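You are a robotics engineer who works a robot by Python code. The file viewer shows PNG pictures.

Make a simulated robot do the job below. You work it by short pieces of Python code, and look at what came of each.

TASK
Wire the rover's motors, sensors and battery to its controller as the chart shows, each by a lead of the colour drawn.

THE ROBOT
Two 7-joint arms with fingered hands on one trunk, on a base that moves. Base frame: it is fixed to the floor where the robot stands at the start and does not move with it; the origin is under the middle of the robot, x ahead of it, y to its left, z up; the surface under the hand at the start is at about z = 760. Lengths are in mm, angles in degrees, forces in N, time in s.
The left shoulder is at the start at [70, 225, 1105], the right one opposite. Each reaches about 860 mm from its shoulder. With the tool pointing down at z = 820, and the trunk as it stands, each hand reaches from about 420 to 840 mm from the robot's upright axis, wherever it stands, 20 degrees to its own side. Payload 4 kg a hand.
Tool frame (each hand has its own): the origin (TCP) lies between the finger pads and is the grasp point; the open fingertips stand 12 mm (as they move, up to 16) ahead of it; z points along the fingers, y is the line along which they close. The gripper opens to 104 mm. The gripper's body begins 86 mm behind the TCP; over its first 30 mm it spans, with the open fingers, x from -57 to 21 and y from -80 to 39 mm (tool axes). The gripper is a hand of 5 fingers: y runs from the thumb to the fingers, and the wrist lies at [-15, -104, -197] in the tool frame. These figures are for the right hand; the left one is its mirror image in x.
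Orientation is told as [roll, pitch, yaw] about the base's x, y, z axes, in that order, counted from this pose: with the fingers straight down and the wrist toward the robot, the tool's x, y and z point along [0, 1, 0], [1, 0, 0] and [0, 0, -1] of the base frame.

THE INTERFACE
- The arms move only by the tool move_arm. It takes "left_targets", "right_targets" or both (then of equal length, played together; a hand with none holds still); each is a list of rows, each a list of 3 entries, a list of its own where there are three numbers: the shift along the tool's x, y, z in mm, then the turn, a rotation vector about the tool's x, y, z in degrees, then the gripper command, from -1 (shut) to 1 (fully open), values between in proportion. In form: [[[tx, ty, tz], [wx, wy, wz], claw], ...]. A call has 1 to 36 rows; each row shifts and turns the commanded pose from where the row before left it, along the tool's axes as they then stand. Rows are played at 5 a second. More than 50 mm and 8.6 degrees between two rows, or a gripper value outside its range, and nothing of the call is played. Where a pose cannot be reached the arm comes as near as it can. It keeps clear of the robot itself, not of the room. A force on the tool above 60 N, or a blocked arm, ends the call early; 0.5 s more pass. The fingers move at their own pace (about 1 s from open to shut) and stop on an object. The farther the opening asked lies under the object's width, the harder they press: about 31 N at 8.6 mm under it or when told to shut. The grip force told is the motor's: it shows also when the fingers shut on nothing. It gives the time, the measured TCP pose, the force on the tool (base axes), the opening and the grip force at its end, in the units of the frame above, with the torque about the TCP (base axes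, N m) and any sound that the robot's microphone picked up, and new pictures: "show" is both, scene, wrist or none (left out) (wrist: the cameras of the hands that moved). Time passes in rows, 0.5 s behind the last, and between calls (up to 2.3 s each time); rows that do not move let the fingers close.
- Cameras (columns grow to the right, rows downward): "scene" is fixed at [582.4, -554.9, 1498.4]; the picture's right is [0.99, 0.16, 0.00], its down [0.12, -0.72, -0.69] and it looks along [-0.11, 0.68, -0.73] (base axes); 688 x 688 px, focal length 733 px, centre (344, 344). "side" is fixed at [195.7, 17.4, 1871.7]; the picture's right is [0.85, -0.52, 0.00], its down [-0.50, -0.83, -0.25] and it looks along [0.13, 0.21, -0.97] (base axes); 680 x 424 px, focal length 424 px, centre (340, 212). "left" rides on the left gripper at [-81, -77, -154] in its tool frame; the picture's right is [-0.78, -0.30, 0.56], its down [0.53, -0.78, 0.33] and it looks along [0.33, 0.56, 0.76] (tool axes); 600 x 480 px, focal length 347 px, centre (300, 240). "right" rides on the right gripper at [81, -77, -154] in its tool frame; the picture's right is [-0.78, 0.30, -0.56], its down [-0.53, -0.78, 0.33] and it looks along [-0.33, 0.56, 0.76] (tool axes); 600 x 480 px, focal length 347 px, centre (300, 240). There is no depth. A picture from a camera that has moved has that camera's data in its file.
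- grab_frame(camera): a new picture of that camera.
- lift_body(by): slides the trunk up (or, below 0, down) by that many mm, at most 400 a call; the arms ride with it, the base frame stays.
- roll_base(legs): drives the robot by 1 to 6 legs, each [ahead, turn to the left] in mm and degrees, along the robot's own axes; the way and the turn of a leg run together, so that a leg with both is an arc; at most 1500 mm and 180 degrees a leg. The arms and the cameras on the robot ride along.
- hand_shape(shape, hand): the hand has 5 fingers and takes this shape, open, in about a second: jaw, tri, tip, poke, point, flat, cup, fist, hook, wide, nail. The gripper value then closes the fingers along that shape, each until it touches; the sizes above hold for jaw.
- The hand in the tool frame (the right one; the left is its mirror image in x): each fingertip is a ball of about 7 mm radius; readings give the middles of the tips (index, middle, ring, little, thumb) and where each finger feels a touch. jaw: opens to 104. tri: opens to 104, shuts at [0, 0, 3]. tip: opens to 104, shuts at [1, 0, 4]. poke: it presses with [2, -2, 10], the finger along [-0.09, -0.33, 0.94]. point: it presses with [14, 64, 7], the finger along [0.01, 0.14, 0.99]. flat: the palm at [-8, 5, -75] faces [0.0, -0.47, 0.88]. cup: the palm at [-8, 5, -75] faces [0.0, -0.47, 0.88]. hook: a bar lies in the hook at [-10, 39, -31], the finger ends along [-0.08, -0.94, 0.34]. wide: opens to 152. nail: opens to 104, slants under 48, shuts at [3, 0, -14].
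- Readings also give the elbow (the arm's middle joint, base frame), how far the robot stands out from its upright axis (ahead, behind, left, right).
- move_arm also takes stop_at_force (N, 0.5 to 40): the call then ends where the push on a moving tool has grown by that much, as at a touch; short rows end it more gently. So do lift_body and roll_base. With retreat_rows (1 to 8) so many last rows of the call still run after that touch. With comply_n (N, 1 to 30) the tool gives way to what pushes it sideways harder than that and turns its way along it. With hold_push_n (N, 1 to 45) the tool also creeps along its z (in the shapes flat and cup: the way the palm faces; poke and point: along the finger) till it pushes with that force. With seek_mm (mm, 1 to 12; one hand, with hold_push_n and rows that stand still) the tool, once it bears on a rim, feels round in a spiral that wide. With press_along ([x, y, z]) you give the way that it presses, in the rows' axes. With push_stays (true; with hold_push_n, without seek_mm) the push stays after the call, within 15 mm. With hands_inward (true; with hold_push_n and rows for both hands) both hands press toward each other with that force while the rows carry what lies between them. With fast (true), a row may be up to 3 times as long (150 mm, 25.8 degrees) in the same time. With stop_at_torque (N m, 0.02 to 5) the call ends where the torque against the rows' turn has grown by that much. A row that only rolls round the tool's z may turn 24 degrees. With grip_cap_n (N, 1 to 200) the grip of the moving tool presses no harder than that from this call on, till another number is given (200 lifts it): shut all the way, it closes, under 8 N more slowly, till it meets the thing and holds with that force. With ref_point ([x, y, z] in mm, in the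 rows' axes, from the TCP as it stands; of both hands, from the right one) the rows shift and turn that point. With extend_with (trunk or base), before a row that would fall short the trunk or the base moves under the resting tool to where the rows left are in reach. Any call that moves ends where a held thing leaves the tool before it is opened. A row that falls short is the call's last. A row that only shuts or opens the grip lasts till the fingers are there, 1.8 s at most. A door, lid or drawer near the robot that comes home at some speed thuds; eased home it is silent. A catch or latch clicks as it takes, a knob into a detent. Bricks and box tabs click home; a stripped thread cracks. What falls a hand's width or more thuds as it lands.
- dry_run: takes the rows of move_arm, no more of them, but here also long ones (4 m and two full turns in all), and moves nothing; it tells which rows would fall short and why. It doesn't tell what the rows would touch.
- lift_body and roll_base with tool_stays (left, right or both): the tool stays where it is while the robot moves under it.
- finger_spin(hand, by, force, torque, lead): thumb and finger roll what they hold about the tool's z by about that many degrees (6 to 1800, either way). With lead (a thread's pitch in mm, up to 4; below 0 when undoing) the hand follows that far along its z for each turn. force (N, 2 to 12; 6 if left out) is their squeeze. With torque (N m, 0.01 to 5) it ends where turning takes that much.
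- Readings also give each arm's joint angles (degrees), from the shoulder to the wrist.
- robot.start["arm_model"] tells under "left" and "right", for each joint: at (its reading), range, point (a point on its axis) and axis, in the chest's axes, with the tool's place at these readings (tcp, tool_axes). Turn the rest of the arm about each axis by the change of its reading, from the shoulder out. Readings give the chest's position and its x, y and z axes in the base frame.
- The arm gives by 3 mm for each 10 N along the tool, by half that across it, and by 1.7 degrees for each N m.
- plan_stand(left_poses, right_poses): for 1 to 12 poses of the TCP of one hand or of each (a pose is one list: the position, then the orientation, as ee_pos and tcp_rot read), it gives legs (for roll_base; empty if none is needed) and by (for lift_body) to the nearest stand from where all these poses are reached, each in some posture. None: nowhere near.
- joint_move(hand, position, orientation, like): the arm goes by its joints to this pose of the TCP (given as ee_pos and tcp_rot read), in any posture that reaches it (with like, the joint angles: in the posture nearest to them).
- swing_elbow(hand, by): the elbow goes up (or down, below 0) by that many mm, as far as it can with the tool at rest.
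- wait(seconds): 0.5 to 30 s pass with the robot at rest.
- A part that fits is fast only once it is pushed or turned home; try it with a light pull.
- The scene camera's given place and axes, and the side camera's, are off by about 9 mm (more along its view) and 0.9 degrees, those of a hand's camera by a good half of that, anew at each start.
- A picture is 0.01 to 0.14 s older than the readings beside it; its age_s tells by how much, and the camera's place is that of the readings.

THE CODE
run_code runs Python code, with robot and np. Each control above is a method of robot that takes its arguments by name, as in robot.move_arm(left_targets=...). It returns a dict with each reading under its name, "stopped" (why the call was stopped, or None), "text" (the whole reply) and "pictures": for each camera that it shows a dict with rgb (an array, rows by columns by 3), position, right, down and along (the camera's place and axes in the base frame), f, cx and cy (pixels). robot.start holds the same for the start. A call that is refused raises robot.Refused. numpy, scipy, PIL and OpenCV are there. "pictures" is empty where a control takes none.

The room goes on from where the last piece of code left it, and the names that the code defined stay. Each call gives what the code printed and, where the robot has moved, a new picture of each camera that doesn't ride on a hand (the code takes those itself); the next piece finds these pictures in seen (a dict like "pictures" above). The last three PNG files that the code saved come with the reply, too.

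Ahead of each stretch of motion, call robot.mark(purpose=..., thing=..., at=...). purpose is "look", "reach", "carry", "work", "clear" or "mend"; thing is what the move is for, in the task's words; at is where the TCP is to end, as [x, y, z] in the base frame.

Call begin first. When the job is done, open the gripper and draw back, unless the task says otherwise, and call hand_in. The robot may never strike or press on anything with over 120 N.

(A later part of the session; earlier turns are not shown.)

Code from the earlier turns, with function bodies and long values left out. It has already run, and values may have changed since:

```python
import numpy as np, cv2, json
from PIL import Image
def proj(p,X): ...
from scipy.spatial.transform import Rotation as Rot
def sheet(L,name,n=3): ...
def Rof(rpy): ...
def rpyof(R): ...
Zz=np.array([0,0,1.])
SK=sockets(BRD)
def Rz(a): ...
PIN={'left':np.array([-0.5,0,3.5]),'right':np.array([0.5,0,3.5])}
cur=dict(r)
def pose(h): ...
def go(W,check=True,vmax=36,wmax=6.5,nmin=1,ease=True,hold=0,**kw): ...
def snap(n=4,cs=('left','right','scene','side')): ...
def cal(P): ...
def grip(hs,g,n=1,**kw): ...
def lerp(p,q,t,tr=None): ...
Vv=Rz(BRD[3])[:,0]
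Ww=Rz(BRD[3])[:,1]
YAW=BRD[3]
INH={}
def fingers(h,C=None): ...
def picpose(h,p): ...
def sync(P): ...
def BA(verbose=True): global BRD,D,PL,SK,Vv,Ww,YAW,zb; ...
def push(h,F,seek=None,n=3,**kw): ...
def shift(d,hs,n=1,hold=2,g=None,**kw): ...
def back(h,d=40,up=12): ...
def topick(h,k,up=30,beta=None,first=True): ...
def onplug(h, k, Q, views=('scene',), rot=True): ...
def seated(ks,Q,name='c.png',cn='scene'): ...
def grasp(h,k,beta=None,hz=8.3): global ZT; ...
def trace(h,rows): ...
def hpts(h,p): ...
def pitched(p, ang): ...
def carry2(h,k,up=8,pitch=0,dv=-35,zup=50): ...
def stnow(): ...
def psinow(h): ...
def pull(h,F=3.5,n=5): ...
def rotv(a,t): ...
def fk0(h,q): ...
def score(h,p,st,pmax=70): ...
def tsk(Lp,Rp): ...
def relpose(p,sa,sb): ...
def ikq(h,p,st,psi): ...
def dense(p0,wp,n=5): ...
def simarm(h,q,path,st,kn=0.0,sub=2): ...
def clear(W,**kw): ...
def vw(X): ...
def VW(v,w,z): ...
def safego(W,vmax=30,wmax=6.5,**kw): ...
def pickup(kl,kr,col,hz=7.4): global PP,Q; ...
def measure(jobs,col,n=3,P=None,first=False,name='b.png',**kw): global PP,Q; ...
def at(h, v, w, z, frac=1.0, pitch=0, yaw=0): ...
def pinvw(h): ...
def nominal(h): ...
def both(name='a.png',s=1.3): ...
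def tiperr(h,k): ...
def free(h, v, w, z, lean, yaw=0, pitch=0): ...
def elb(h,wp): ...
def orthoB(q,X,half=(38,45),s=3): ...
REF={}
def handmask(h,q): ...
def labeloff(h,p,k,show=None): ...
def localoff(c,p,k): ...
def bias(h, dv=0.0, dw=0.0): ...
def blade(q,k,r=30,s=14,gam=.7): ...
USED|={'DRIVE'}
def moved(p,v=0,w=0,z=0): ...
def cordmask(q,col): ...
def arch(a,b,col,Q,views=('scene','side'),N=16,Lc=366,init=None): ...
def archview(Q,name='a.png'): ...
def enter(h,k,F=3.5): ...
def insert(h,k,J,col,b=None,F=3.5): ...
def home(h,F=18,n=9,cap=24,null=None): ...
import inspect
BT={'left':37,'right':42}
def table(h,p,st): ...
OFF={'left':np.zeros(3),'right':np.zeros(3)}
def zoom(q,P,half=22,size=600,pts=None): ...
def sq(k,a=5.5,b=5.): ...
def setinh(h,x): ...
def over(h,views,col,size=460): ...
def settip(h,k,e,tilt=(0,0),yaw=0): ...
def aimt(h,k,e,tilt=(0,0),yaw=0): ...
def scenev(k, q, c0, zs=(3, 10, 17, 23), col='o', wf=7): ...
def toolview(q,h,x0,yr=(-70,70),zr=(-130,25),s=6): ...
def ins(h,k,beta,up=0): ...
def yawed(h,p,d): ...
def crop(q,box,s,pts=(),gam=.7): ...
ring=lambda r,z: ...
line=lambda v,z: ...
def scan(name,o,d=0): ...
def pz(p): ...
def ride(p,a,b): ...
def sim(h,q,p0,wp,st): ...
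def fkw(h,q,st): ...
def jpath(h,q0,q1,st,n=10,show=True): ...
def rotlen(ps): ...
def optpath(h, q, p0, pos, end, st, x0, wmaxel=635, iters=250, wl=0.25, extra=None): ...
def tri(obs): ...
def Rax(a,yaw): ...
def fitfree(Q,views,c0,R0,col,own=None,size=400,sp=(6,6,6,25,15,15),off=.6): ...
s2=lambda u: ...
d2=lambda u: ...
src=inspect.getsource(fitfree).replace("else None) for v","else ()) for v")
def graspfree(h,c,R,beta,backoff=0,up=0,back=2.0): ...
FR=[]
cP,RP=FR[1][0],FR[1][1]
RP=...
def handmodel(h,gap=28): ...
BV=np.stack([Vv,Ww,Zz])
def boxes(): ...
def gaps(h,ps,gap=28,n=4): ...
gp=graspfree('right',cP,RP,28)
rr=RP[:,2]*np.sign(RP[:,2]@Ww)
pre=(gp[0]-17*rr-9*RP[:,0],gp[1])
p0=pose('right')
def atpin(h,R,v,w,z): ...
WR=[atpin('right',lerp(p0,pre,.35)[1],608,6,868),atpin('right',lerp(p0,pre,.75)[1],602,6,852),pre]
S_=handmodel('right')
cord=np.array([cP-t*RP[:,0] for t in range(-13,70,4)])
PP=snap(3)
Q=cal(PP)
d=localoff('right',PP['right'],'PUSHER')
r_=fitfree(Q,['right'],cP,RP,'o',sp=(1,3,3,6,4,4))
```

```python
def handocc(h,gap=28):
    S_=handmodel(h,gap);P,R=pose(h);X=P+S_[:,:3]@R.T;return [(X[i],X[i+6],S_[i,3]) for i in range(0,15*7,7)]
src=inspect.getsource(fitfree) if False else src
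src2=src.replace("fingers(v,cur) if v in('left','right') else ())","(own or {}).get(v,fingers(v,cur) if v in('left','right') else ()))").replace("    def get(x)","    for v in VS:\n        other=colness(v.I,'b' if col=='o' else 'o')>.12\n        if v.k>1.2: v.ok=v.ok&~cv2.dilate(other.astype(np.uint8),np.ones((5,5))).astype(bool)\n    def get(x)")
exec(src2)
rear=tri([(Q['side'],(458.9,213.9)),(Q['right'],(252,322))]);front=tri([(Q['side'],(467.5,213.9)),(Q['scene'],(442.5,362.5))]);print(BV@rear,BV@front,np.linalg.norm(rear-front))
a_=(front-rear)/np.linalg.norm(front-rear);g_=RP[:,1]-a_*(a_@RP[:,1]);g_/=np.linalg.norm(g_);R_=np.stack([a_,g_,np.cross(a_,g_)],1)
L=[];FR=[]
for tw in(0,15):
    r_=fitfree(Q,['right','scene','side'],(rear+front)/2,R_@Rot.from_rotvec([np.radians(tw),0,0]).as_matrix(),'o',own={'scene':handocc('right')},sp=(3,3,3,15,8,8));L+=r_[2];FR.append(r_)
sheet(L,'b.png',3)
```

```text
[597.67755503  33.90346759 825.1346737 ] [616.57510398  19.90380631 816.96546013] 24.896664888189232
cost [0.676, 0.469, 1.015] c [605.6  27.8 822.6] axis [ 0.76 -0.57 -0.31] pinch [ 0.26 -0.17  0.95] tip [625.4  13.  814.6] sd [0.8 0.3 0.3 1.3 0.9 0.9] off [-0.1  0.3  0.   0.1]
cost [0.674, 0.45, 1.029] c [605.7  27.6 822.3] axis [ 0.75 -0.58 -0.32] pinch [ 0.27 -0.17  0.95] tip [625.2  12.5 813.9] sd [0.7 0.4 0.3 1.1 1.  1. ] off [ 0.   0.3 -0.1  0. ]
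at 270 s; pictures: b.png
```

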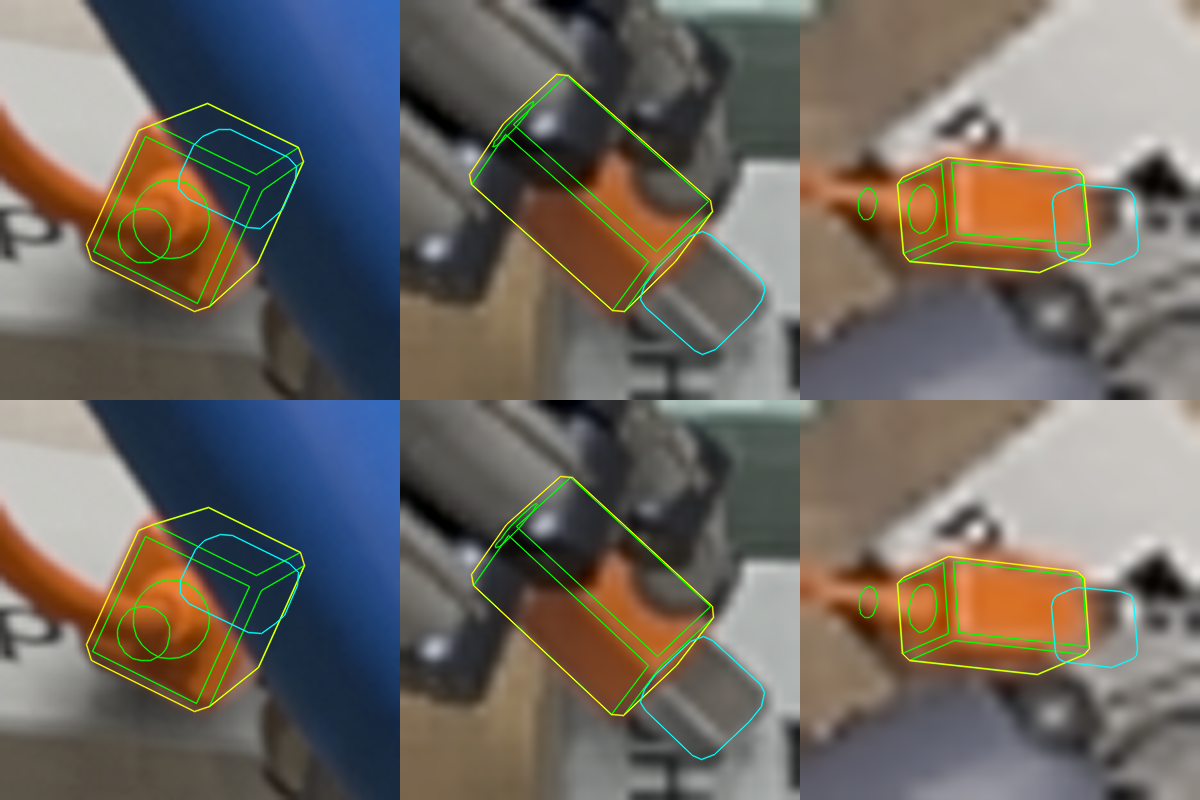

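```python
cP,RP=FR[1][0],FR[1][1]
X90=Rot.from_rotvec([np.pi/2,0,0]).as_matrix()
def widegrip(RP):
    for s in(X90,X90.T):
        R_=RP@s
        if R_[:,1]@(0.6*Vv+0.8*Ww)>0: return R_,s
RW,SW=widegrip(RP)
def insq(h,k,beta,up=0,yaw=-90):
    R=Rz(YAW+yaw)@Rof([-beta if h=='left' else beta,0,0]);return SK[k]+Zz*(15+up)-R@PIN[h],R
for b in(30,38,44):
    gp=graspfree('right',cP,RW,b);ip=insq('right','PUSHER',b)
    print(b,'grasp',gaps('right',[gp]),{k:vw(x) for k,x in hpts('right',gp).items() if k in('cam','wr')},round(score('right',gp,stnow())))
    print('   insert',gaps('right',[ip],13),{k:vw(x) for k,x in hpts('right',ip).items() if k in('cam','wr','heel')},round(score('right',ip,stnow())))
b=38;gp=graspfree('right',cP,RW,b);hv=graspfree('right',cP,RW,b,backoff=22);p0=pose('right')
W1=[atpin('right',lerp(p0,hv,.45)[1],590,12,856),hv]
W2=[gp,moved(gp,4,-2,35),free('right',625,25,945,20,0,5),free('right',635,20,940,36,-60,0),insq('right','PUSHER',b,up=80),insq('right','PUSHER',b,up=20),insq('right','PUSHER',b)]
o=simarm('right',cur['right_joint angles'],dense(p0,W1+W2,3),stnow(),sub=1)
for x in o[2::3]:print(x[0].round(),vw(x[1]),round(x[2]))
```

```text
30 grasp [('PUSHER', 8), ('ctl', 12), ('TOUCH', 29), ('plug TOUCH', 30)] {'cam': [419, 69, 895], 'wr': [448, 22, 987]} 49
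   insert [('PUSHER', 7), ('relief TOUCH', 17), ('plug TOUCH', 21), ('ctl', 32)] {'cam': [626, 95, 1008], 'wr': [523, 117, 989], 'heel': [541, 23, 898]} 34
38 grasp [('PUSHER', 7), ('ctl', 13), ('TOUCH', 29), ('plug TOUCH', 31)] {'cam': [428, 63, 918], 'wr': [467, 8, 1002]} 51
   insert [('PUSHER', 7), ('relief TOUCH', 8), ('plug TOUCH', 13), ('TOUCH', 25)] {'cam': [601, 95, 1005], 'wr': [501, 117, 971], 'heel': [531, 23, 884]} 35
44 grasp [('PUSHER', 7), ('ctl', 14), ('TOUCH', 29), ('plug TOUCH', 32)] {'cam': [437, 57, 934], 'wr': [483, -3, 1011]} 52
   insert [('relief TOUCH', 2), ('plug TOUCH', 6), ('PUSHER', 7), ('TOUCH', 19)] {'cam': [582, 95, 1000], 'wr': [486, 117, 956], 'heel': [525, 23, 873]} 32
[  3.  18.   1.  93.  28. -29. -24.] [90, -15, 961] 41
[ 19.  32. -23.  89.  32. -48. -43.] [162, -79, 1011] 55
[ 20.  32. -24.  84.  34. -45. -46.] [168, -76, 1011] 55
[ 22.  33. -23.  88.  35. -50. -45.] [174, -83, 1019] 56
[ 28.  24.   0.  84.  41. -70.   5.] [212, -41, 1015] 45
[ 21.   1.   8.  96. -14. -68.  64.] [186, 82, 971] 24
[ 24. -11.   9.  84. -50. -68.  98.] [199, 151, 985] 12
[ 23. -10.   9.  75. -52. -61. 106.] [192, 143, 979] 13
[ 23.  -9.   9.  71. -53. -59. 109.] [191, 140, 978] 14
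at 270 s; pictures: none, as the robot has not moved
```

```python
BT['right']=30
gp=graspfree('right',cP,RW,30);hv=graspfree('right',cP,RW,30,backoff=16,up=14);p0=pose('right')
W1=[atpin('right',lerp(p0,hv,.4)[1],590,12,862),atpin('right',lerp(p0,hv,.8)[1],592,24,864),hv]
S_=handmodel('right');cord=np.array([cP-t*RP[:,0] for t in range(-13,50,4)])
print(gaps('right',dense(p0,W1,4)),[round((np.linalg.norm((p[0]+S_[:,:3]@p[1].T)[:,None]-cord[None],axis=2)-S_[:,3:4]).min()) for p in dense(p0,W1,4)])
assert clear({'right':W1},vmax=20,wmax=6)
go({'right':W1},check=False,vmax=20,wmax=6,stop_at_force=3.0,hold=1)
PP=snap(3);sync(PP);Q=cal(PP)
d=localoff('right',PP['right'],'PUSHER');Q['right']['position']=Q['right']['position']-d
Image.fromarray(crop(Q['right'],(0,0,600,480),1.5,gam=.85)).save('a.png')
Image.fromarray(np.hstack([crop(Q['scene'],(410,320,470,390),10,gam=.85),crop(Q['side'],(440,190,490,240),14,gam=.85)])).save('c.png')
```

```text
[('relief TOUCH', 24), ('plug TOUCH', 27), ('PUSHER', 28), ('TOUCH', 29)] [19, 24, 30, 37, 37, 38, 38, 36, 32, 28, 25, 23]
16 rows; cam-cam 287 wr-wr 442 cam-other 338 pin-pin [454, 451, 449, 448, 444, 439, 434, 430] 429
   right cam zmin 921 wall gap hand 599 elbow 580 margin 21 q end [15, 29, -19, 92, 23, -46, -45] el [144, -63, 994]
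t 274.4 stopped None {"right joints allow a turn about the tool's z of": [50.0, -210.0], 'robot x, y, heading': [-54.7, 311.8, 6.3], 'chest position': [-53.7, 308.5, 1272.2]}
  left [474.5, 487.8, 963.7] [-11.2, -37.2, 18.2] F [0.2, -0.3, -0.2] gap 24.2 0.0 q [2, 13, -29, 119, -34, -52, 53] el [9, 610, 946] {}
  right [590.6, 91.7, 852.2] [-41.0, 1.8, 58.4] F [0.3, -0.9, 0.3] gap 28.6 0.1 q [15, 30, -21, 92, 23, -45, -44] el [155, -56, 1000] {}
right PUSHER label offset v,w 3.00 -1.00 score 0.62 px 14228
no sockets seen
at 274 s; pictures: scene, side, a.png, c.png
```

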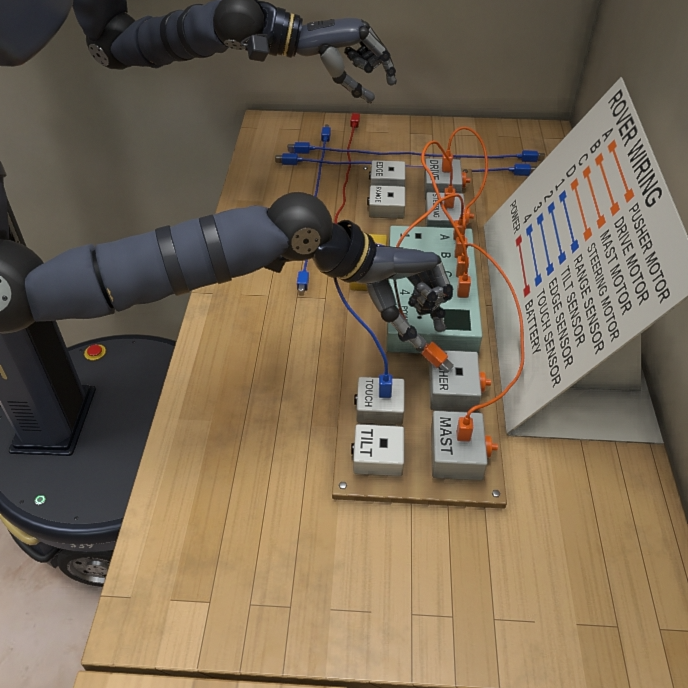

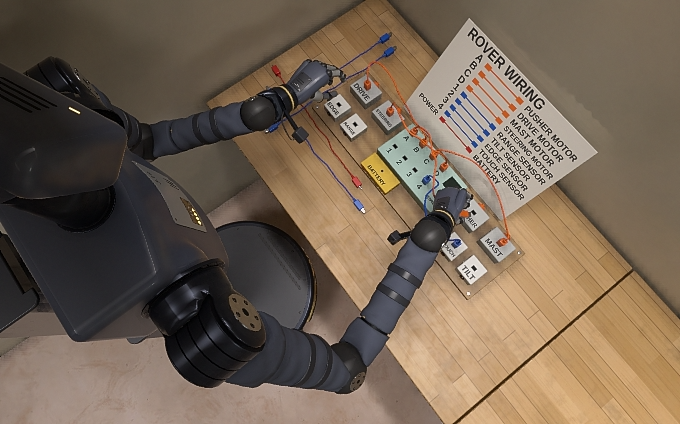

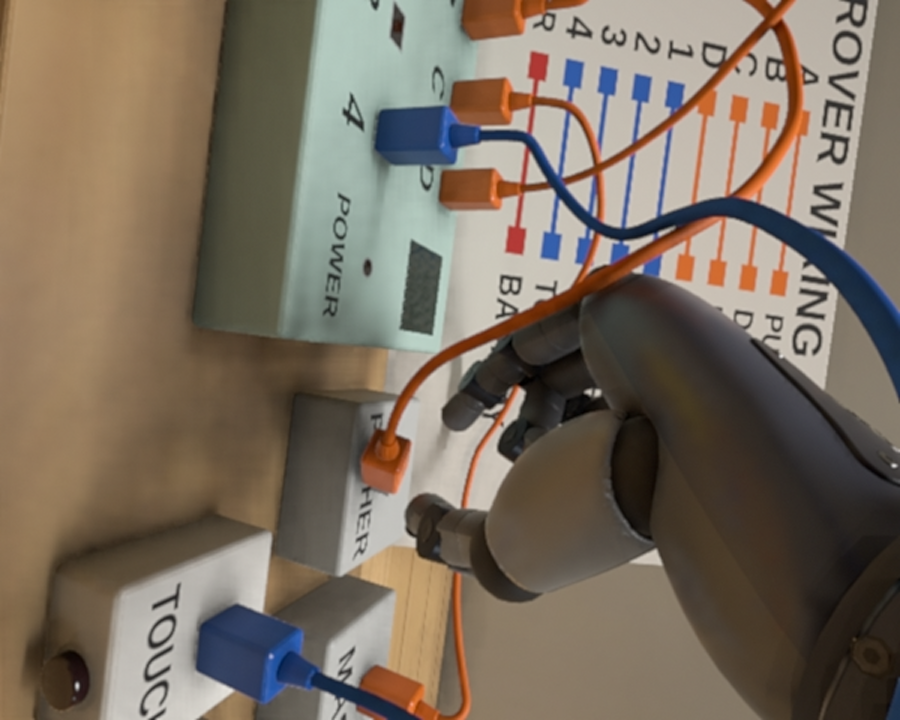

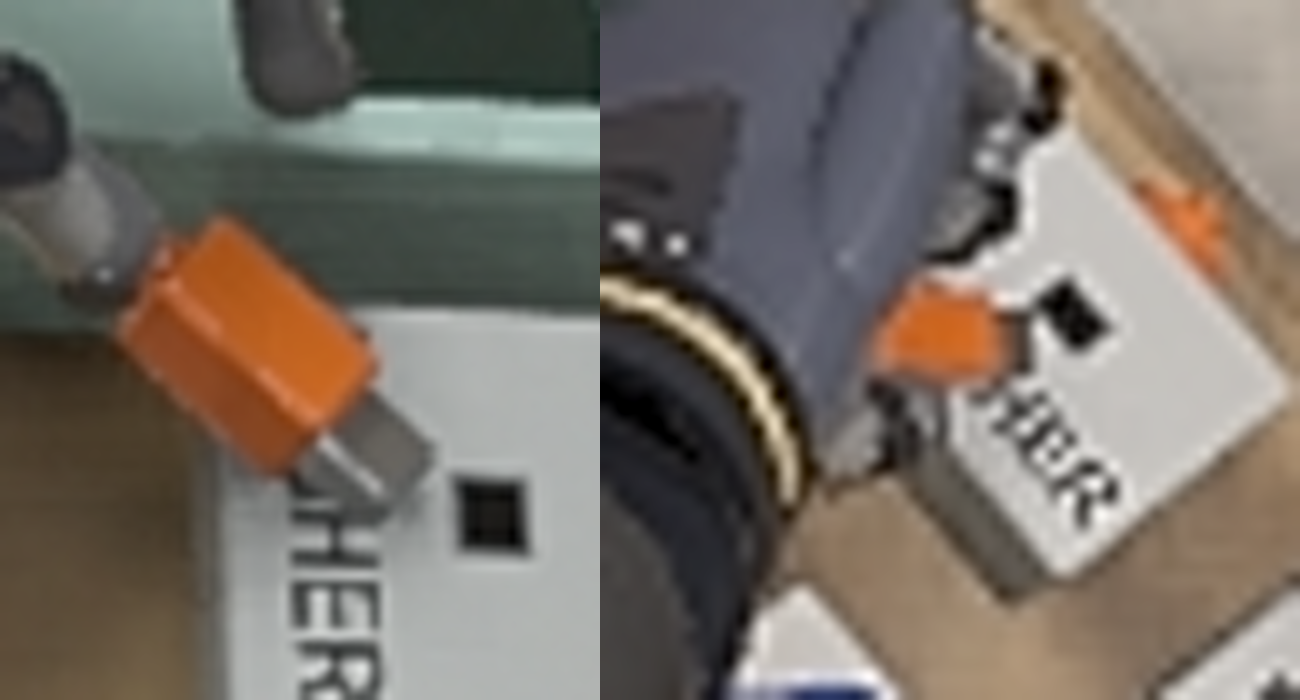

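```python
r_=fitfree(Q,['right','scene'],cP,RP,'o',sp=(3,3,3,10,8,8),off=1.0);L=r_[2]
cP,RP=r_[0],r_[1];RW,SW=widegrip(RP)
gp=graspfree('right',cP,RW,30,back=2.5);print(gaps('right',[gp]))
robot.mark(purpose='mend',thing='orange plug pulled out of the PUSHER socket (pinch it)',at=gp[0].tolist())
go({'right':[gp]},vmax=8,stop_at_force=3.5)
grip(['right'],-1.0,grip_cap_n=13)
PP=snap(3);sync(PP);Q=cal(PP)
r_=fitfree(Q,['right','scene'],cP,RP,'o',own={'scene':fingers('right',cur)},sp=(3,3,3,10,8,8),off=1.0);sheet(L+r_[2],'b.png',2)
P,R=pose('right');ft=np.array(cur['right_fingertips']);print('centre in tool',(R.T@(r_[0]-P)).round(1),'axes',(R.T@r_[1]).T.round(2),ft[[0,4]])
```

```text
cost [0.293, 0.401] c [605.2  27.9 822.9] axis [ 0.74 -0.56 -0.38] pinch [ 0.3  -0.23  0.93] tip [624.3  13.3 813.1] sd [0.6 0.1 0.3 0.6 0.5 0.3] off [0.1 1.1]
[('PUSHER', 9), ('ctl', 14), ('TOUCH', 28), ('plug TOUCH', 30)]
t 276.1 stopped None {"right joints allow a turn about the tool's z of": [50.0, -200.0], 'robot x, y, heading': [-54.7, 311.8, 6.3], 'chest position': [-53.7, 308.5, 1272.2]}
  left [474.4, 487.8, 963.7] [-11.2, -37.2, 18.2] F [0.6, -1.3, 0.3] gap 24.2 0.1 q [2, 13, -29, 119, -34, -52, 53] el [9, 610, 946] {}
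  right [597.4, 87.3, 825.2] [-38.0, -0.3, 58.0] F [-0.2, -0.2, 0.4] gap 28.6 0.1 q [16, 30, -22, 86, 29, -40, -46] el [161, -54, 1000] {}
t 277.6 stopped None {"right joints allow a turn about the tool's z of": [50.0, -200.0], 'robot x, y, heading': [-54.7, 311.8, 6.3], 'chest position': [-53.7, 308.5, 1272.2]}
  left [474.4, 487.8, 963.7] [-11.2, -37.2, 18.2] F [0.7, -1.2, 0.5] gap 24.2 0.1 q [2, 13, -29, 119, -34, -52, 53] el [9, 610, 946] {'left_mean force': [0.15, 0.06, -0.01]}
  right [597.3, 87.4, 825.1] [-38.0, -0.3, 58.2] F [-0.6, 0.7, -0.2] gap 12.9 12.8 q [16, 30, -22, 86, 29, -40, -46] el [161, -54, 1000] {'right_mean force': [0.07, -0.09, -0.01], 'right_touch': [[0.5, 6.3, 4.0], None, None, None, [-0.3, -9.7, 3.5]]}
cost [0.243, 0.396] c [606.5  26.7 822.7] axis [ 0.76 -0.53 -0.37] pinch [ 0.29 -0.24  0.93] tip [626.3  12.9 813.1] sd [0.7 0.1 0.4 1.2 1.4 0.5] off [0.1 1.7]
centre in tool [-2.1 -1.3  7.4] axes [[-0.5   0.04  0.86]
 [-0.86 -0.01 -0.5 ]
 [-0.01 -1.    0.04]] [[  0.8  11.3   3.6]
 [  0.4 -14.9   2.8]]
at 278 s; pictures: scene, side, b.png
```

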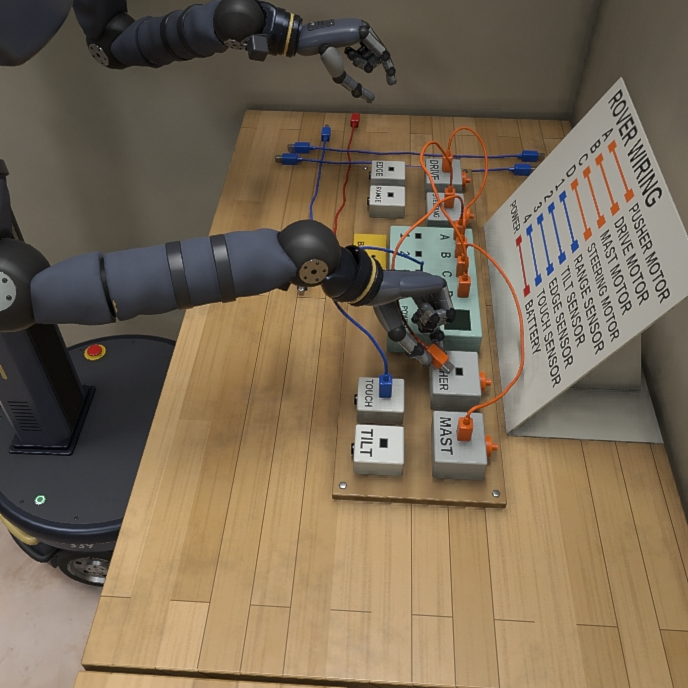

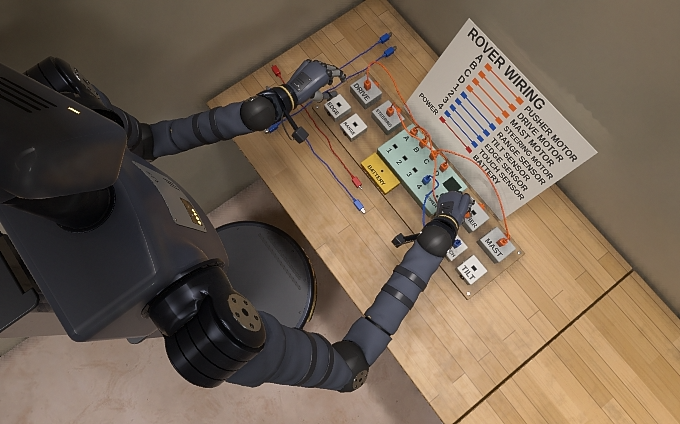

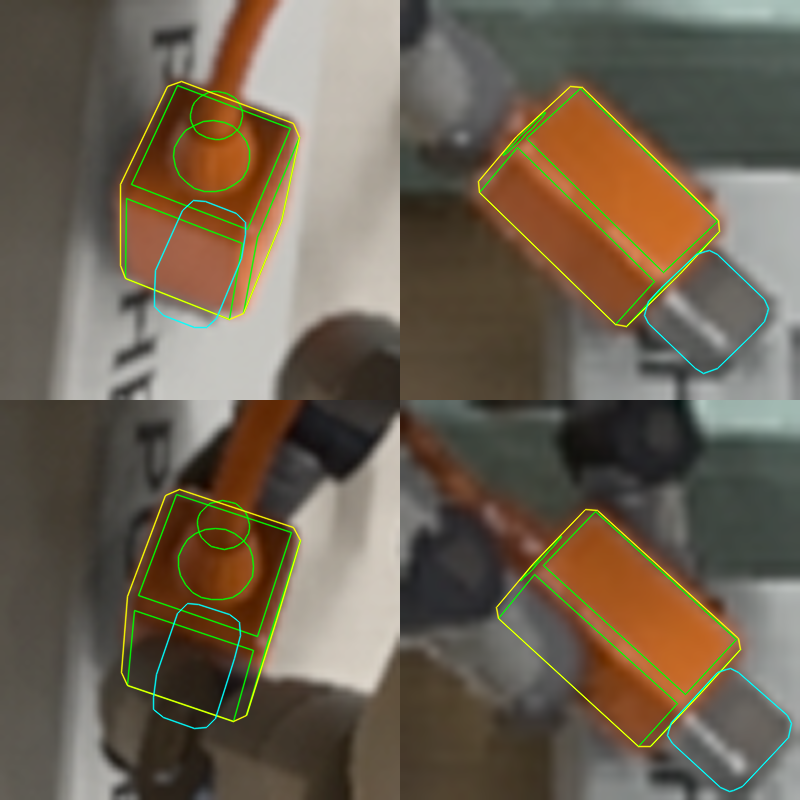

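```python
INH['right']=(R.T@(r_[0]-P),R.T@r_[1],np.zeros(6));OFF['right']=np.zeros(3)
tg=aimt('right','PUSHER',(0,0,9),(0,0),180);p0=pose('right');print(rpyof(tg[1]).round(1),gaps('right',[aimt('right','PUSHER',(0,0,-12.4),(0,0),180)],13))
W2=[atpin('right',p0[1],610,27,862),atpin('right',lerp(p0,tg,.15)[1],620,26,915),atpin('right',lerp(p0,tg,.55)[1],632,22,938),atpin('right',lerp(p0,tg,.92)[1],637,16,925),moved(tg,0,0,45),tg]
print(gaps('right',dense(p0,W2,4),13))
assert clear({'right':W2},vmax=22,wmax=6.5)
robot.mark(purpose='mend',thing='orange plug back to the PUSHER socket',at=tg[0].tolist())
go({'right':W2},check=False,vmax=22,wmax=6.5,stop_at_force=3.0,hold=1)
PP=snap(3);sync(PP);Q=cal(PP)
Image.fromarray(crop(Q['right'],(0,0,600,480),1.5,gam=.85)).save('a.png')
Image.fromarray(np.hstack([crop(Q['scene'],(425,320,485,390),10,gam=.85),crop(Q['side'],(445,185,495,235),14,gam=.85)])).save('c.png')
```

```text
[ 30.3   2.1 -83.9] [('PUSHER', 10), ('relief TOUCH', 17), ('plug TOUCH', 22), ('ctl', 35)]
[('PUSHER', 19), ('ctl', 25), ('relief TOUCH', 30), ('plug TOUCH', 37)]
29 rows; cam-cam 252 wr-wr 390 cam-other 283 pin-pin [441, 433, 432, 433, 435, 437, 439, 442, 448, 459] 461
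   right cam zmin 914 wall gap hand 552 elbow 504 margin 8 q end [28, -13, 16, 73, -51, -66, 95] el [216, 160, 996]
t 288.5 stopped None {"right joints allow a turn about the tool's z of": [110.0, -360.0], 'robot x, y, heading': [-54.7, 311.8, 6.3], 'chest position': [-53.0, 310.1, 1271.6]}
  left [474.4, 487.7, 963.6] [-11.2, -37.2, 18.2] F [0.0, 0.4, 0.2] gap 24.2 0.1 q [2, 13, -29, 119, -34, -52, 53] el [11, 608, 947] {}
  right [631.1, 69.8, 847.4] [30.2, 2.1, -84.2] F [-1.5, 0.9, 0.2] gap 12.0 12.4 q [29, 13, -20, 73, -22, -82, 118] el [221, 46, 996] {'right_touch': [[2.9, 6.9, 4.3], None, None, None, [0.1, -8.7, 3.1]]}
at 288 s; pictures: scene, side, a.png, c.png
```

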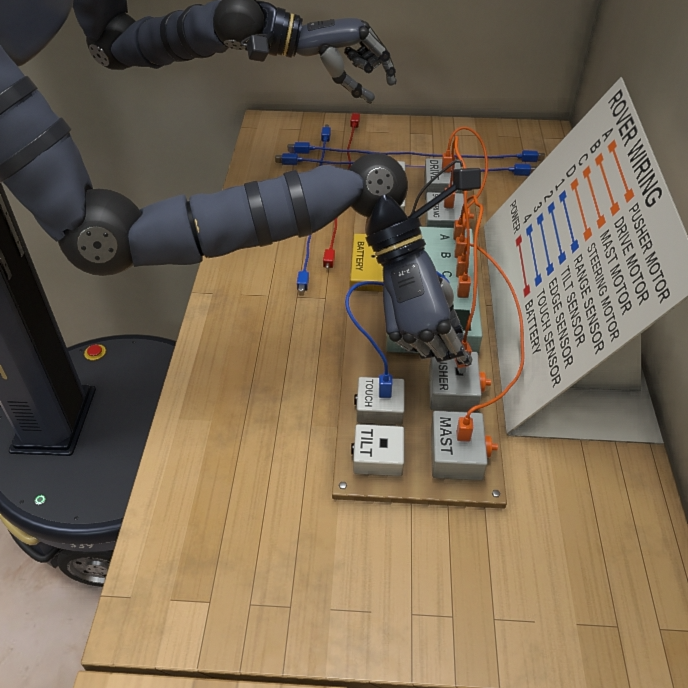

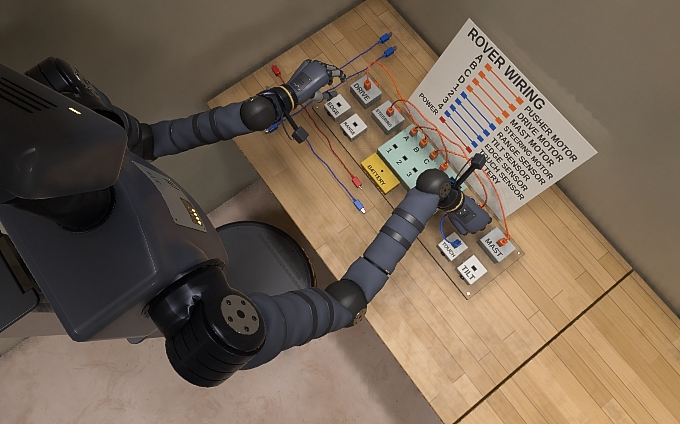

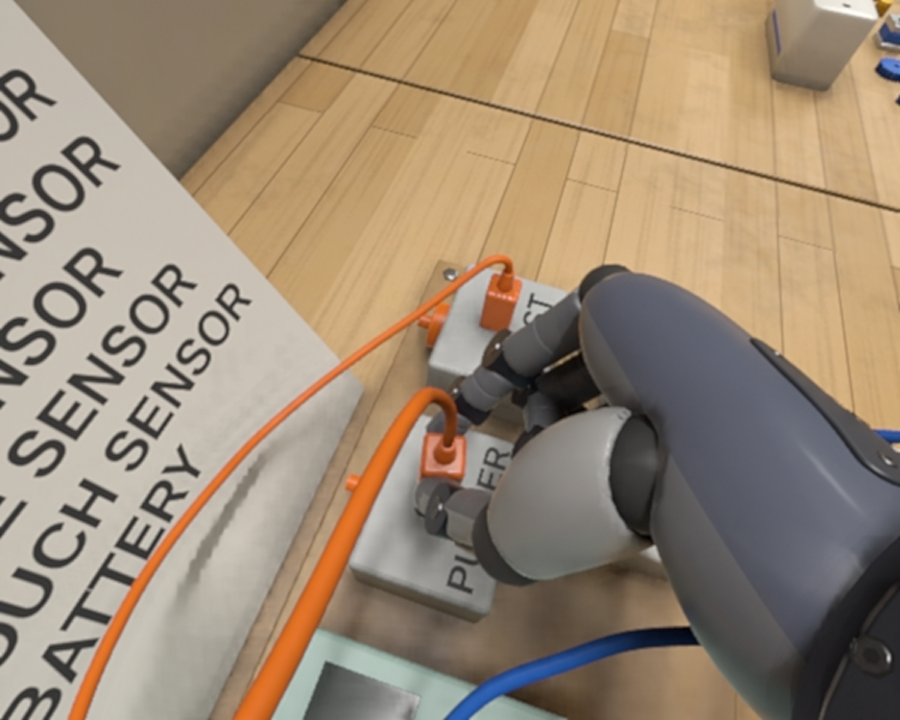

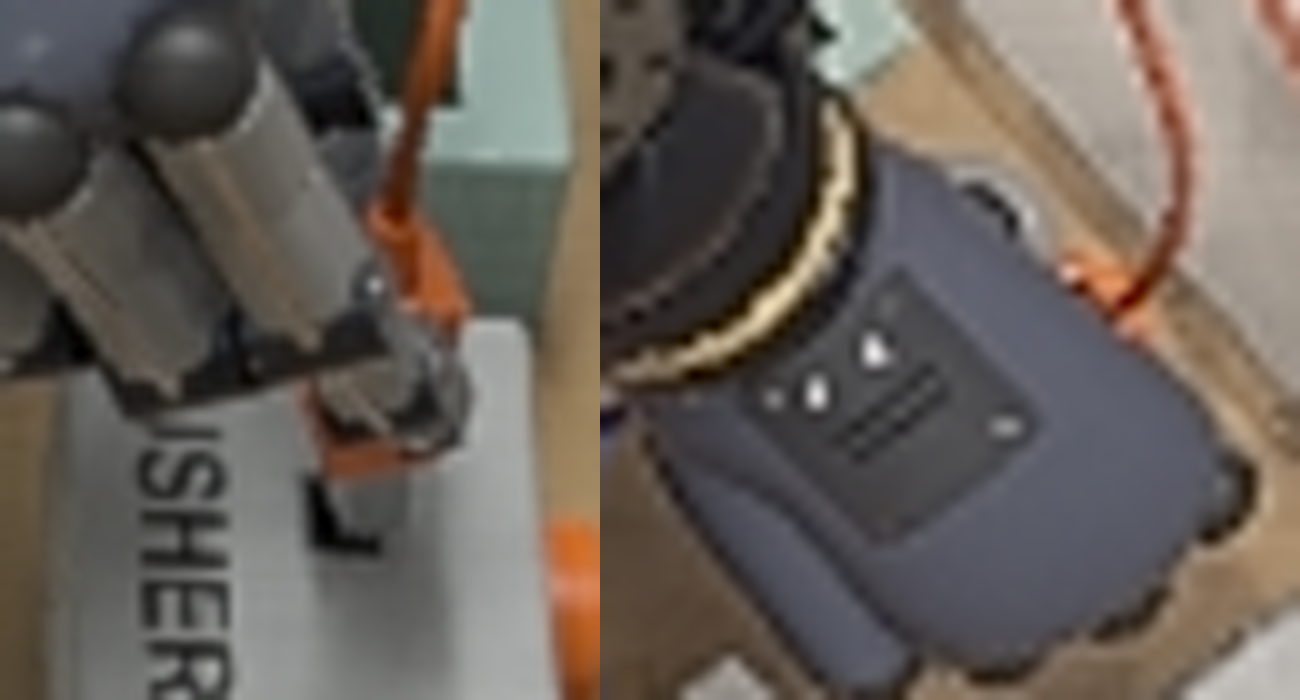

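```python
def measure2(h,k,views,col,own=None,sp=(1.5,3,3,15,8,8),off=.6,useoff=True,yaw=0,pre=True):
    global Q,PP
    if pre: PP=snap(3);sync(PP)
    Q=cal(PP)
    for hh in('left','right'):
        if hh in views and useoff:
            d=localoff(hh,PP[hh],k);Q[hh]['position']=Q[hh]['position']-d;cur[hh+'_ee_pos']=(np.array(cur[hh+'_ee_pos'])-d).tolist()
    P,R=pose(h);c,Rp,x=INH[h];oc={v:(fingers(h,cur) if v==h else handocc(h,13)) for v in views}
    r_=fitfree(Q,views,P+R@c,R@Rp,col,own=oc,sp=sp,off=off);INH[h]=(R.T@(r_[0]-P),R.T@r_[1],x);OFF[h]=np.zeros(3)
    Rw=r_[1];g_=Rw[:,1]*np.sign(Rw[:,1]@Vv);print('>>',h,k,'tip',tiperr(h,k).round(2),'tilt',np.degrees([Rw[:,0]@Vv,Rw[:,0]@Ww]).round(1),'yaw',round(np.degrees(np.arctan2(g_@Ww,g_@Vv)),1));sheet(r_[2],'b.png',3)
measure2('right','PUSHER',['right','scene'],'o',pre=False)
Image.fromarray(blade(Q['scene'],'PUSHER',r=24,s=14)).save('a.png');print(cur['right_fingertips'])
```

```text
right PUSHER label offset v,w -1.00 -1.50 score 0.96 px 4519
cost [0.372, 0.746] c [637.7  10.9 841.6] axis [ 0.05 -0.1  -0.99] pinch [-0.97 -0.24 -0.02] tip [639.    8.2 815.8] sd [0.5 0.2 0.4 0.6 1.1 0.6] off [0.1 0.3]
>> right PUSHER tip [ 2.12 -5.21  8.11] tilt [ 2.8 -5.9] yaw 13.9
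Traceback (most recent call last):
  File "code137", line 13, in <module>
    Image.fromarray(blade(Q['scene'],'PUSHER',r=24,s=14)).save('a.png');print(cur['right_fingertips'])
                    ~~~~~^^^^^^^^^^^^^^^^^^^^^^^^^^^^^^^
  File "code65", line 7, in blade
    X=SK[k]+Zz*4;u=proj(q,X);o=np.array([int(u[0])-r,int(u[1])-r]);im=handview(q,'left',X,r=r,s=s,gam=gam).copy()
                                                                      ~~~~~~~~^^^^^^^^^^^^^^^^^^^^^^^^^^^^
  File "code19", line 14, in handview
    return np.clip(255*(crop(q,proj(q,X),r,s)/255.)**gam,0,255).astype(np.uint8)
                        ~~~~^^^^^^^^^^^^^^^^^
  File "code113", line 3, in crop
    im=cv2.resize(q['rgb'][box[1]:box[3],box[0]:box[2]].astype(np.float32),None,fx=s,fy=s,interpolation=cv2.INTER_CUBIC);im=(255*np.clip(im/255,0,1)**gam).astype(np.uint8).copy()
                                  ~~~^^^
IndexError: index 3 is out of bounds for axis 0 with size 2
at 288 s; pictures: c.png, b.png
```

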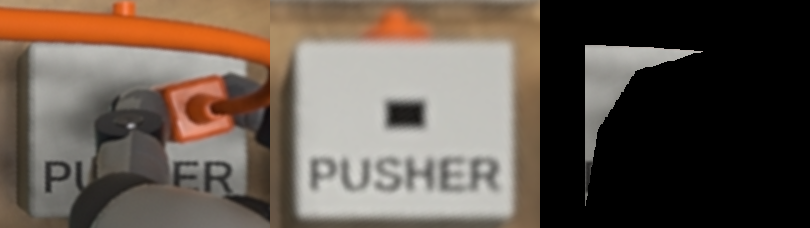

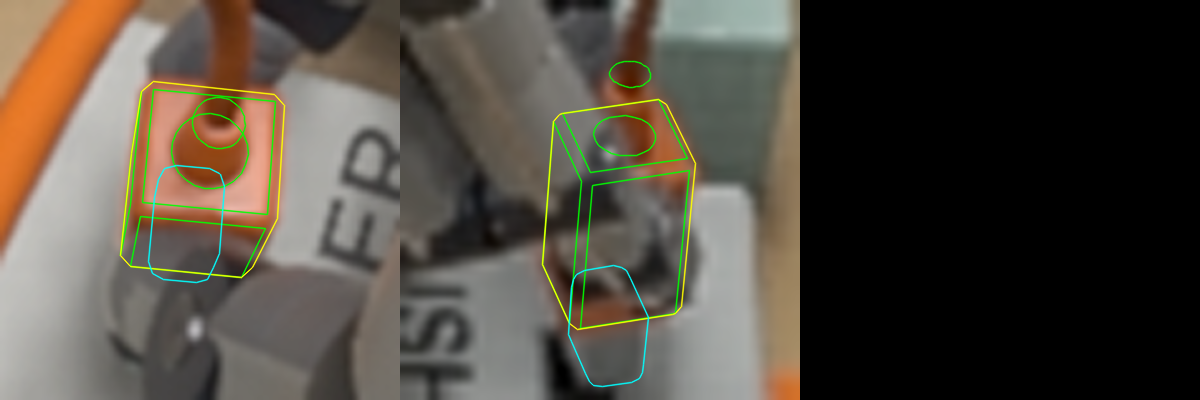

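```python
crop2=crop
def crop(q,box,*a,**k):
    if len(box)==4: return crop2(q,box,*a,**k)
    r,s=a[:2];x,y=int(box[0]),int(box[1]);im=np.pad(q['rgb'].astype(np.float32),((r,r),(r,r),(0,0)))[max(y,0):max(y,0)+2*r,max(x,0):max(x,0)+2*r]
    return np.clip(cv2.resize(im,None,fx=s,fy=s,interpolation=cv2.INTER_CUBIC),0,255)
tg=aimt('right','PUSHER',(0,0,3),(0,0),180);print(rpyof(tg[1]).round(1),gaps('right',[aimt('right','PUSHER',(0,0,-12.4),(0,0),180)],13))
go({'right':[tg]},vmax=4,wmax=3.5,hold=1,stop_at_force=3)
measure2('right','PUSHER',['right','scene'],'o')
Image.fromarray(blade(Q['scene'],'PUSHER',r=24,s=14)).save('a.png');print(cur['right_fingertips'])
```

```text
[ 27.4   7.9 -98.4] [('PUSHER', 9), ('relief TOUCH', 24), ('plug TOUCH', 25), ('ctl', 35)]
t 290.1 stopped None {"right joints allow a turn about the tool's z of": [80.0, -360.0], 'robot x, y, heading': [-54.7, 311.8, 6.3], 'chest position': [-53.3, 309.7, 1271.3]}
  left [474.4, 487.8, 963.7] [-11.2, -37.2, 18.2] F [-0.3, -0.6, 0.0] gap 24.2 0.1 q [2, 13, -29, 119, -34, -52, 53] el [10, 608, 948] {}
  right [630.9, 72.1, 843.7] [27.2, 8.2, -98.2] F [-0.2, -0.1, 0.2] gap 12.0 13.4 q [34, 10, -19, 65, -19, -89, 127] el [245, 70, 1011] {'right_touch': [[2.4, 7.2, 4.1], None, None, None, [0.2, -9.2, 2.6]]}
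right PUSHER label offset v,w 1.50 -3.00 score 0.77 px 2403
cost [0.887, 0.792] c [640.   17.6 835.4] axis [ 0.24  0.11 -0.96] pinch [-0.97  0.01 -0.24] tip [646.2  20.4 810.3] sd [0.6 0.1 0.2 1.1 0.7 0.4] off [-0.1  0.6]
>> right PUSHER tip [9.34 6.97 2.6 ] tilt [13.7  6.2] yaw -0.3
[[3.9, 11.5, 3.6], [-8.9, -2.0, -59.2], [-24.9, -4.2, -65.4], [-36.5, -4.8, -70.3], [-1.1, -13.8, 2.3]]
at 290 s; pictures: scene, side, c.png, b.png, a.png
```

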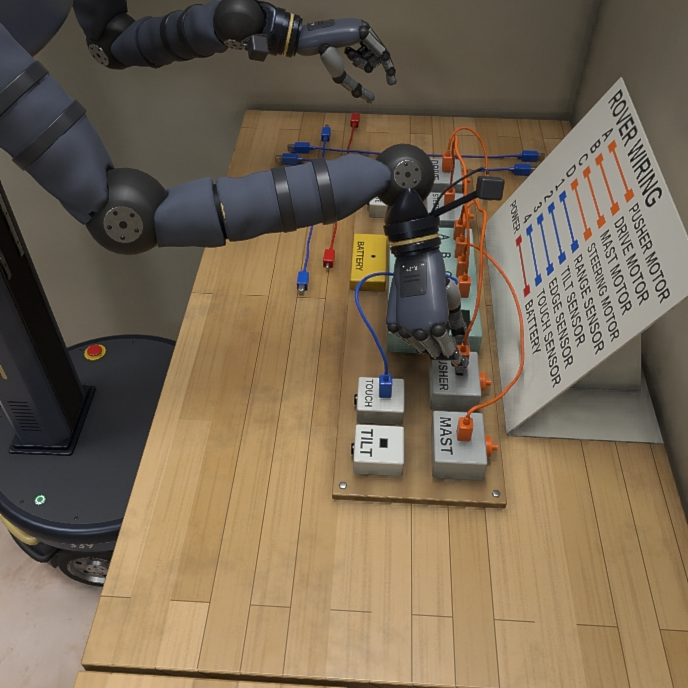

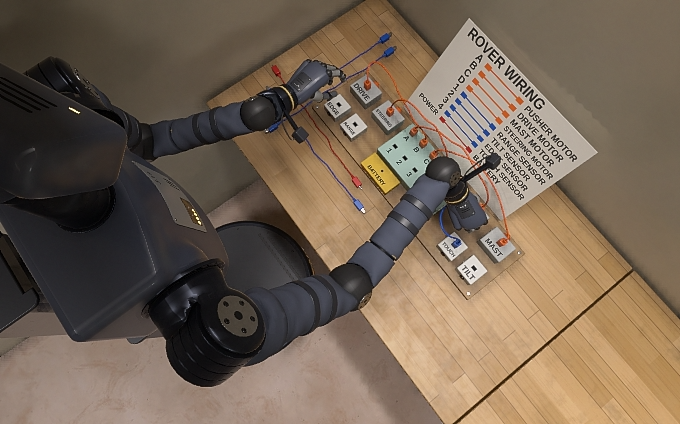

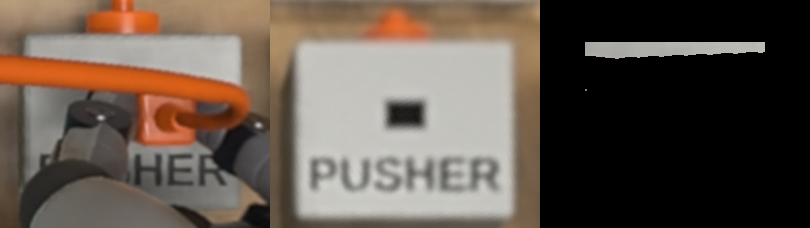

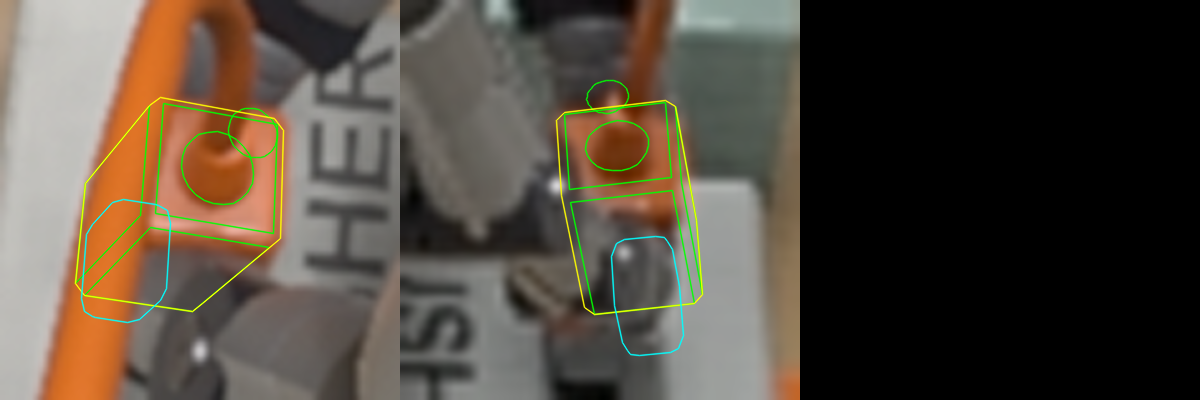

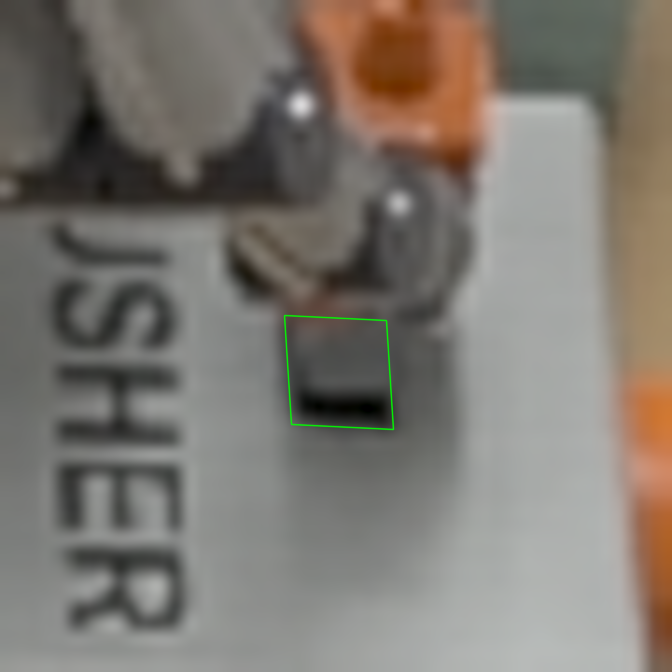

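```python
sync(PP);Q=cal(PP);d=VW(1.8,0.7,0);Q['right']['position']=Q['right']['position']-d;cur['right_ee_pos']=(np.array(cur['right_ee_pos'])-d).tolist()
def orth(q,C,half=30,s=10):
    a=np.arange(-half,half,1/s);W_,V_=np.meshgrid(-a,-a);X=C+V_[...,None]*Vv+W_[...,None]*Ww;uv=(proj(q,X.reshape(-1,3))-.5).reshape(*V_.shape,2).astype(np.float32)
    return np.clip(cv2.remap(q['rgb'].astype(np.float32),uv[...,0],uv[...,1],cv2.INTER_CUBIC),0,255).astype(np.uint8).copy()
im=orth(Q['right'],SK['PUSHER']+Zz*42.5,20,15);cv2.rectangle(im,(300-105,300-112),(300+105,300+112),(0,255,0),1)
im2=orth(Q['right'],SK['PUSHER'],50,6);im3=cv2.resize(REF['PUSHER'],None,fx=2,fy=2)
H=np.zeros((600,600,3),np.uint8);H[300-228:300-228+im3.shape[0],300-270:300-270+im3.shape[1]]=im3
Image.fromarray(np.hstack([im,im2,((im2*.5+H*.5)).astype(np.uint8)])).save('a.png')
```

```text
at 290 s; pictures: a.png
```

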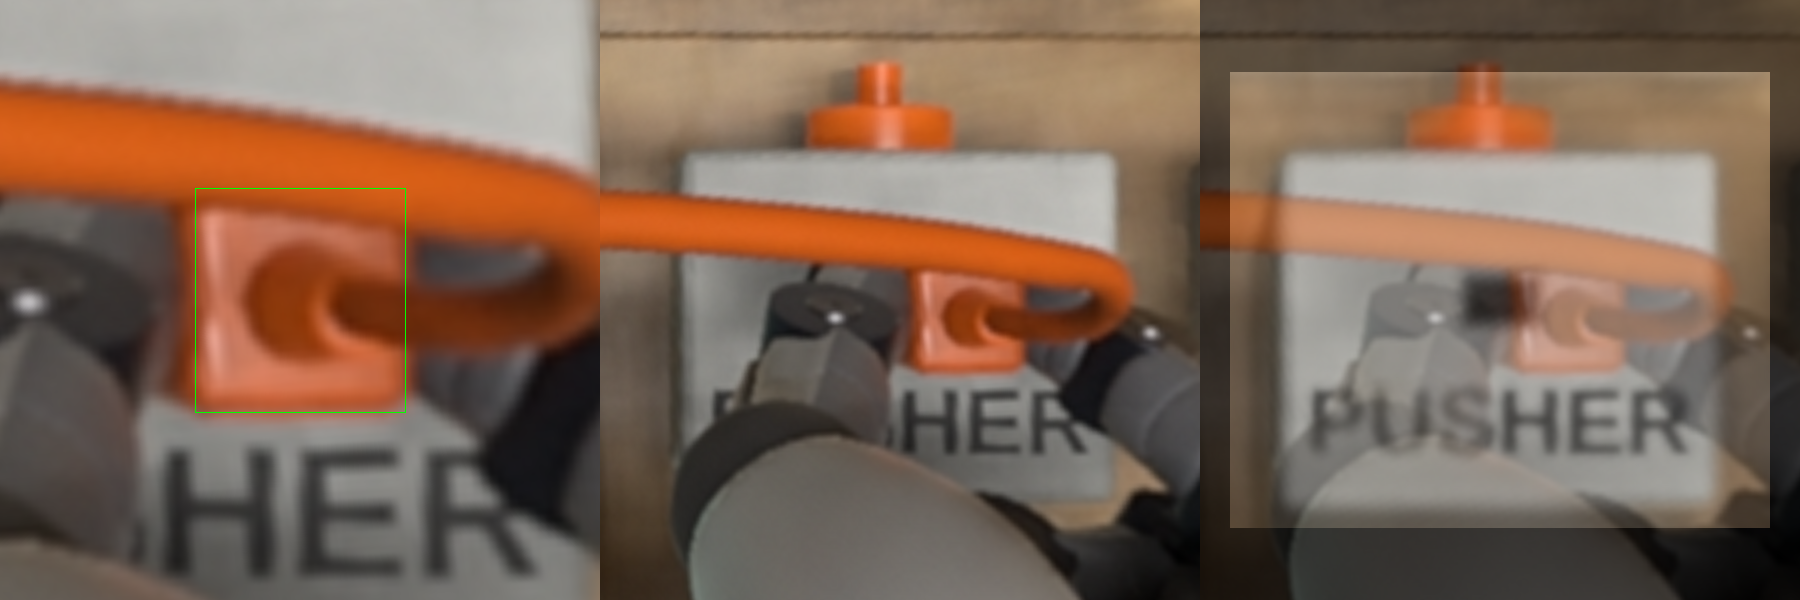

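```python
settip('right','PUSHER',(-0.5,-0.1,3.0),(0,0),180)
robot.mark(purpose='mend',thing='orange plug into the PUSHER socket again',at=(pose('right')[0]-Zz*15).tolist())
z0=pose('right')[0][2];r=enter('right','PUSHER',3.0);print('sank',z0-pose('right')[0][2])
PP=snap(3);sync(PP);Q=cal(PP);Image.fromarray(blade(Q['scene'],'PUSHER',r=24,s=14)).save('a.png')
```

```text
t 291.4 stopped stopped in row 4 (right hand): the force on the tool changed by as much as was asked; the commanded pose now lies on the row's line, as far along as the tool got {"right joints allow a turn about the tool's z of": [80.0, -360.0], 'robot x, y, heading': [-54.7, 311.8, 6.3], 'chest position': [-53.6, 309.9, 1271.2], 'stopped in row 4 (right hand)': "the force on the tool changed by as much as was asked; the commanded pose now lies on the row's line, as far along as the tool got"}
  left [474.2, 487.9, 963.7] [-11.2, -37.2, 18.2] F [0.1, -1.0, 0.2] gap 24.2 0.1 q [2, 13, -29, 119, -34, -52, 53] el [10, 608, 948] {}
  right [631.7, 74.0, 841.3] [27.2, 8.1, -98.3] F [0.2, -0.3, 0.9] gap 12.1 13.5 q [34, 9, -19, 65, -19, -89, 127] el [245, 70, 1011] {'right_touch': [[2.7, 6.1, 3.9], None, None, None, [0.3, -8.6, 3.8]]}
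sank 2.0200000000000955
at 291 s; pictures: scene, side, a.png
```

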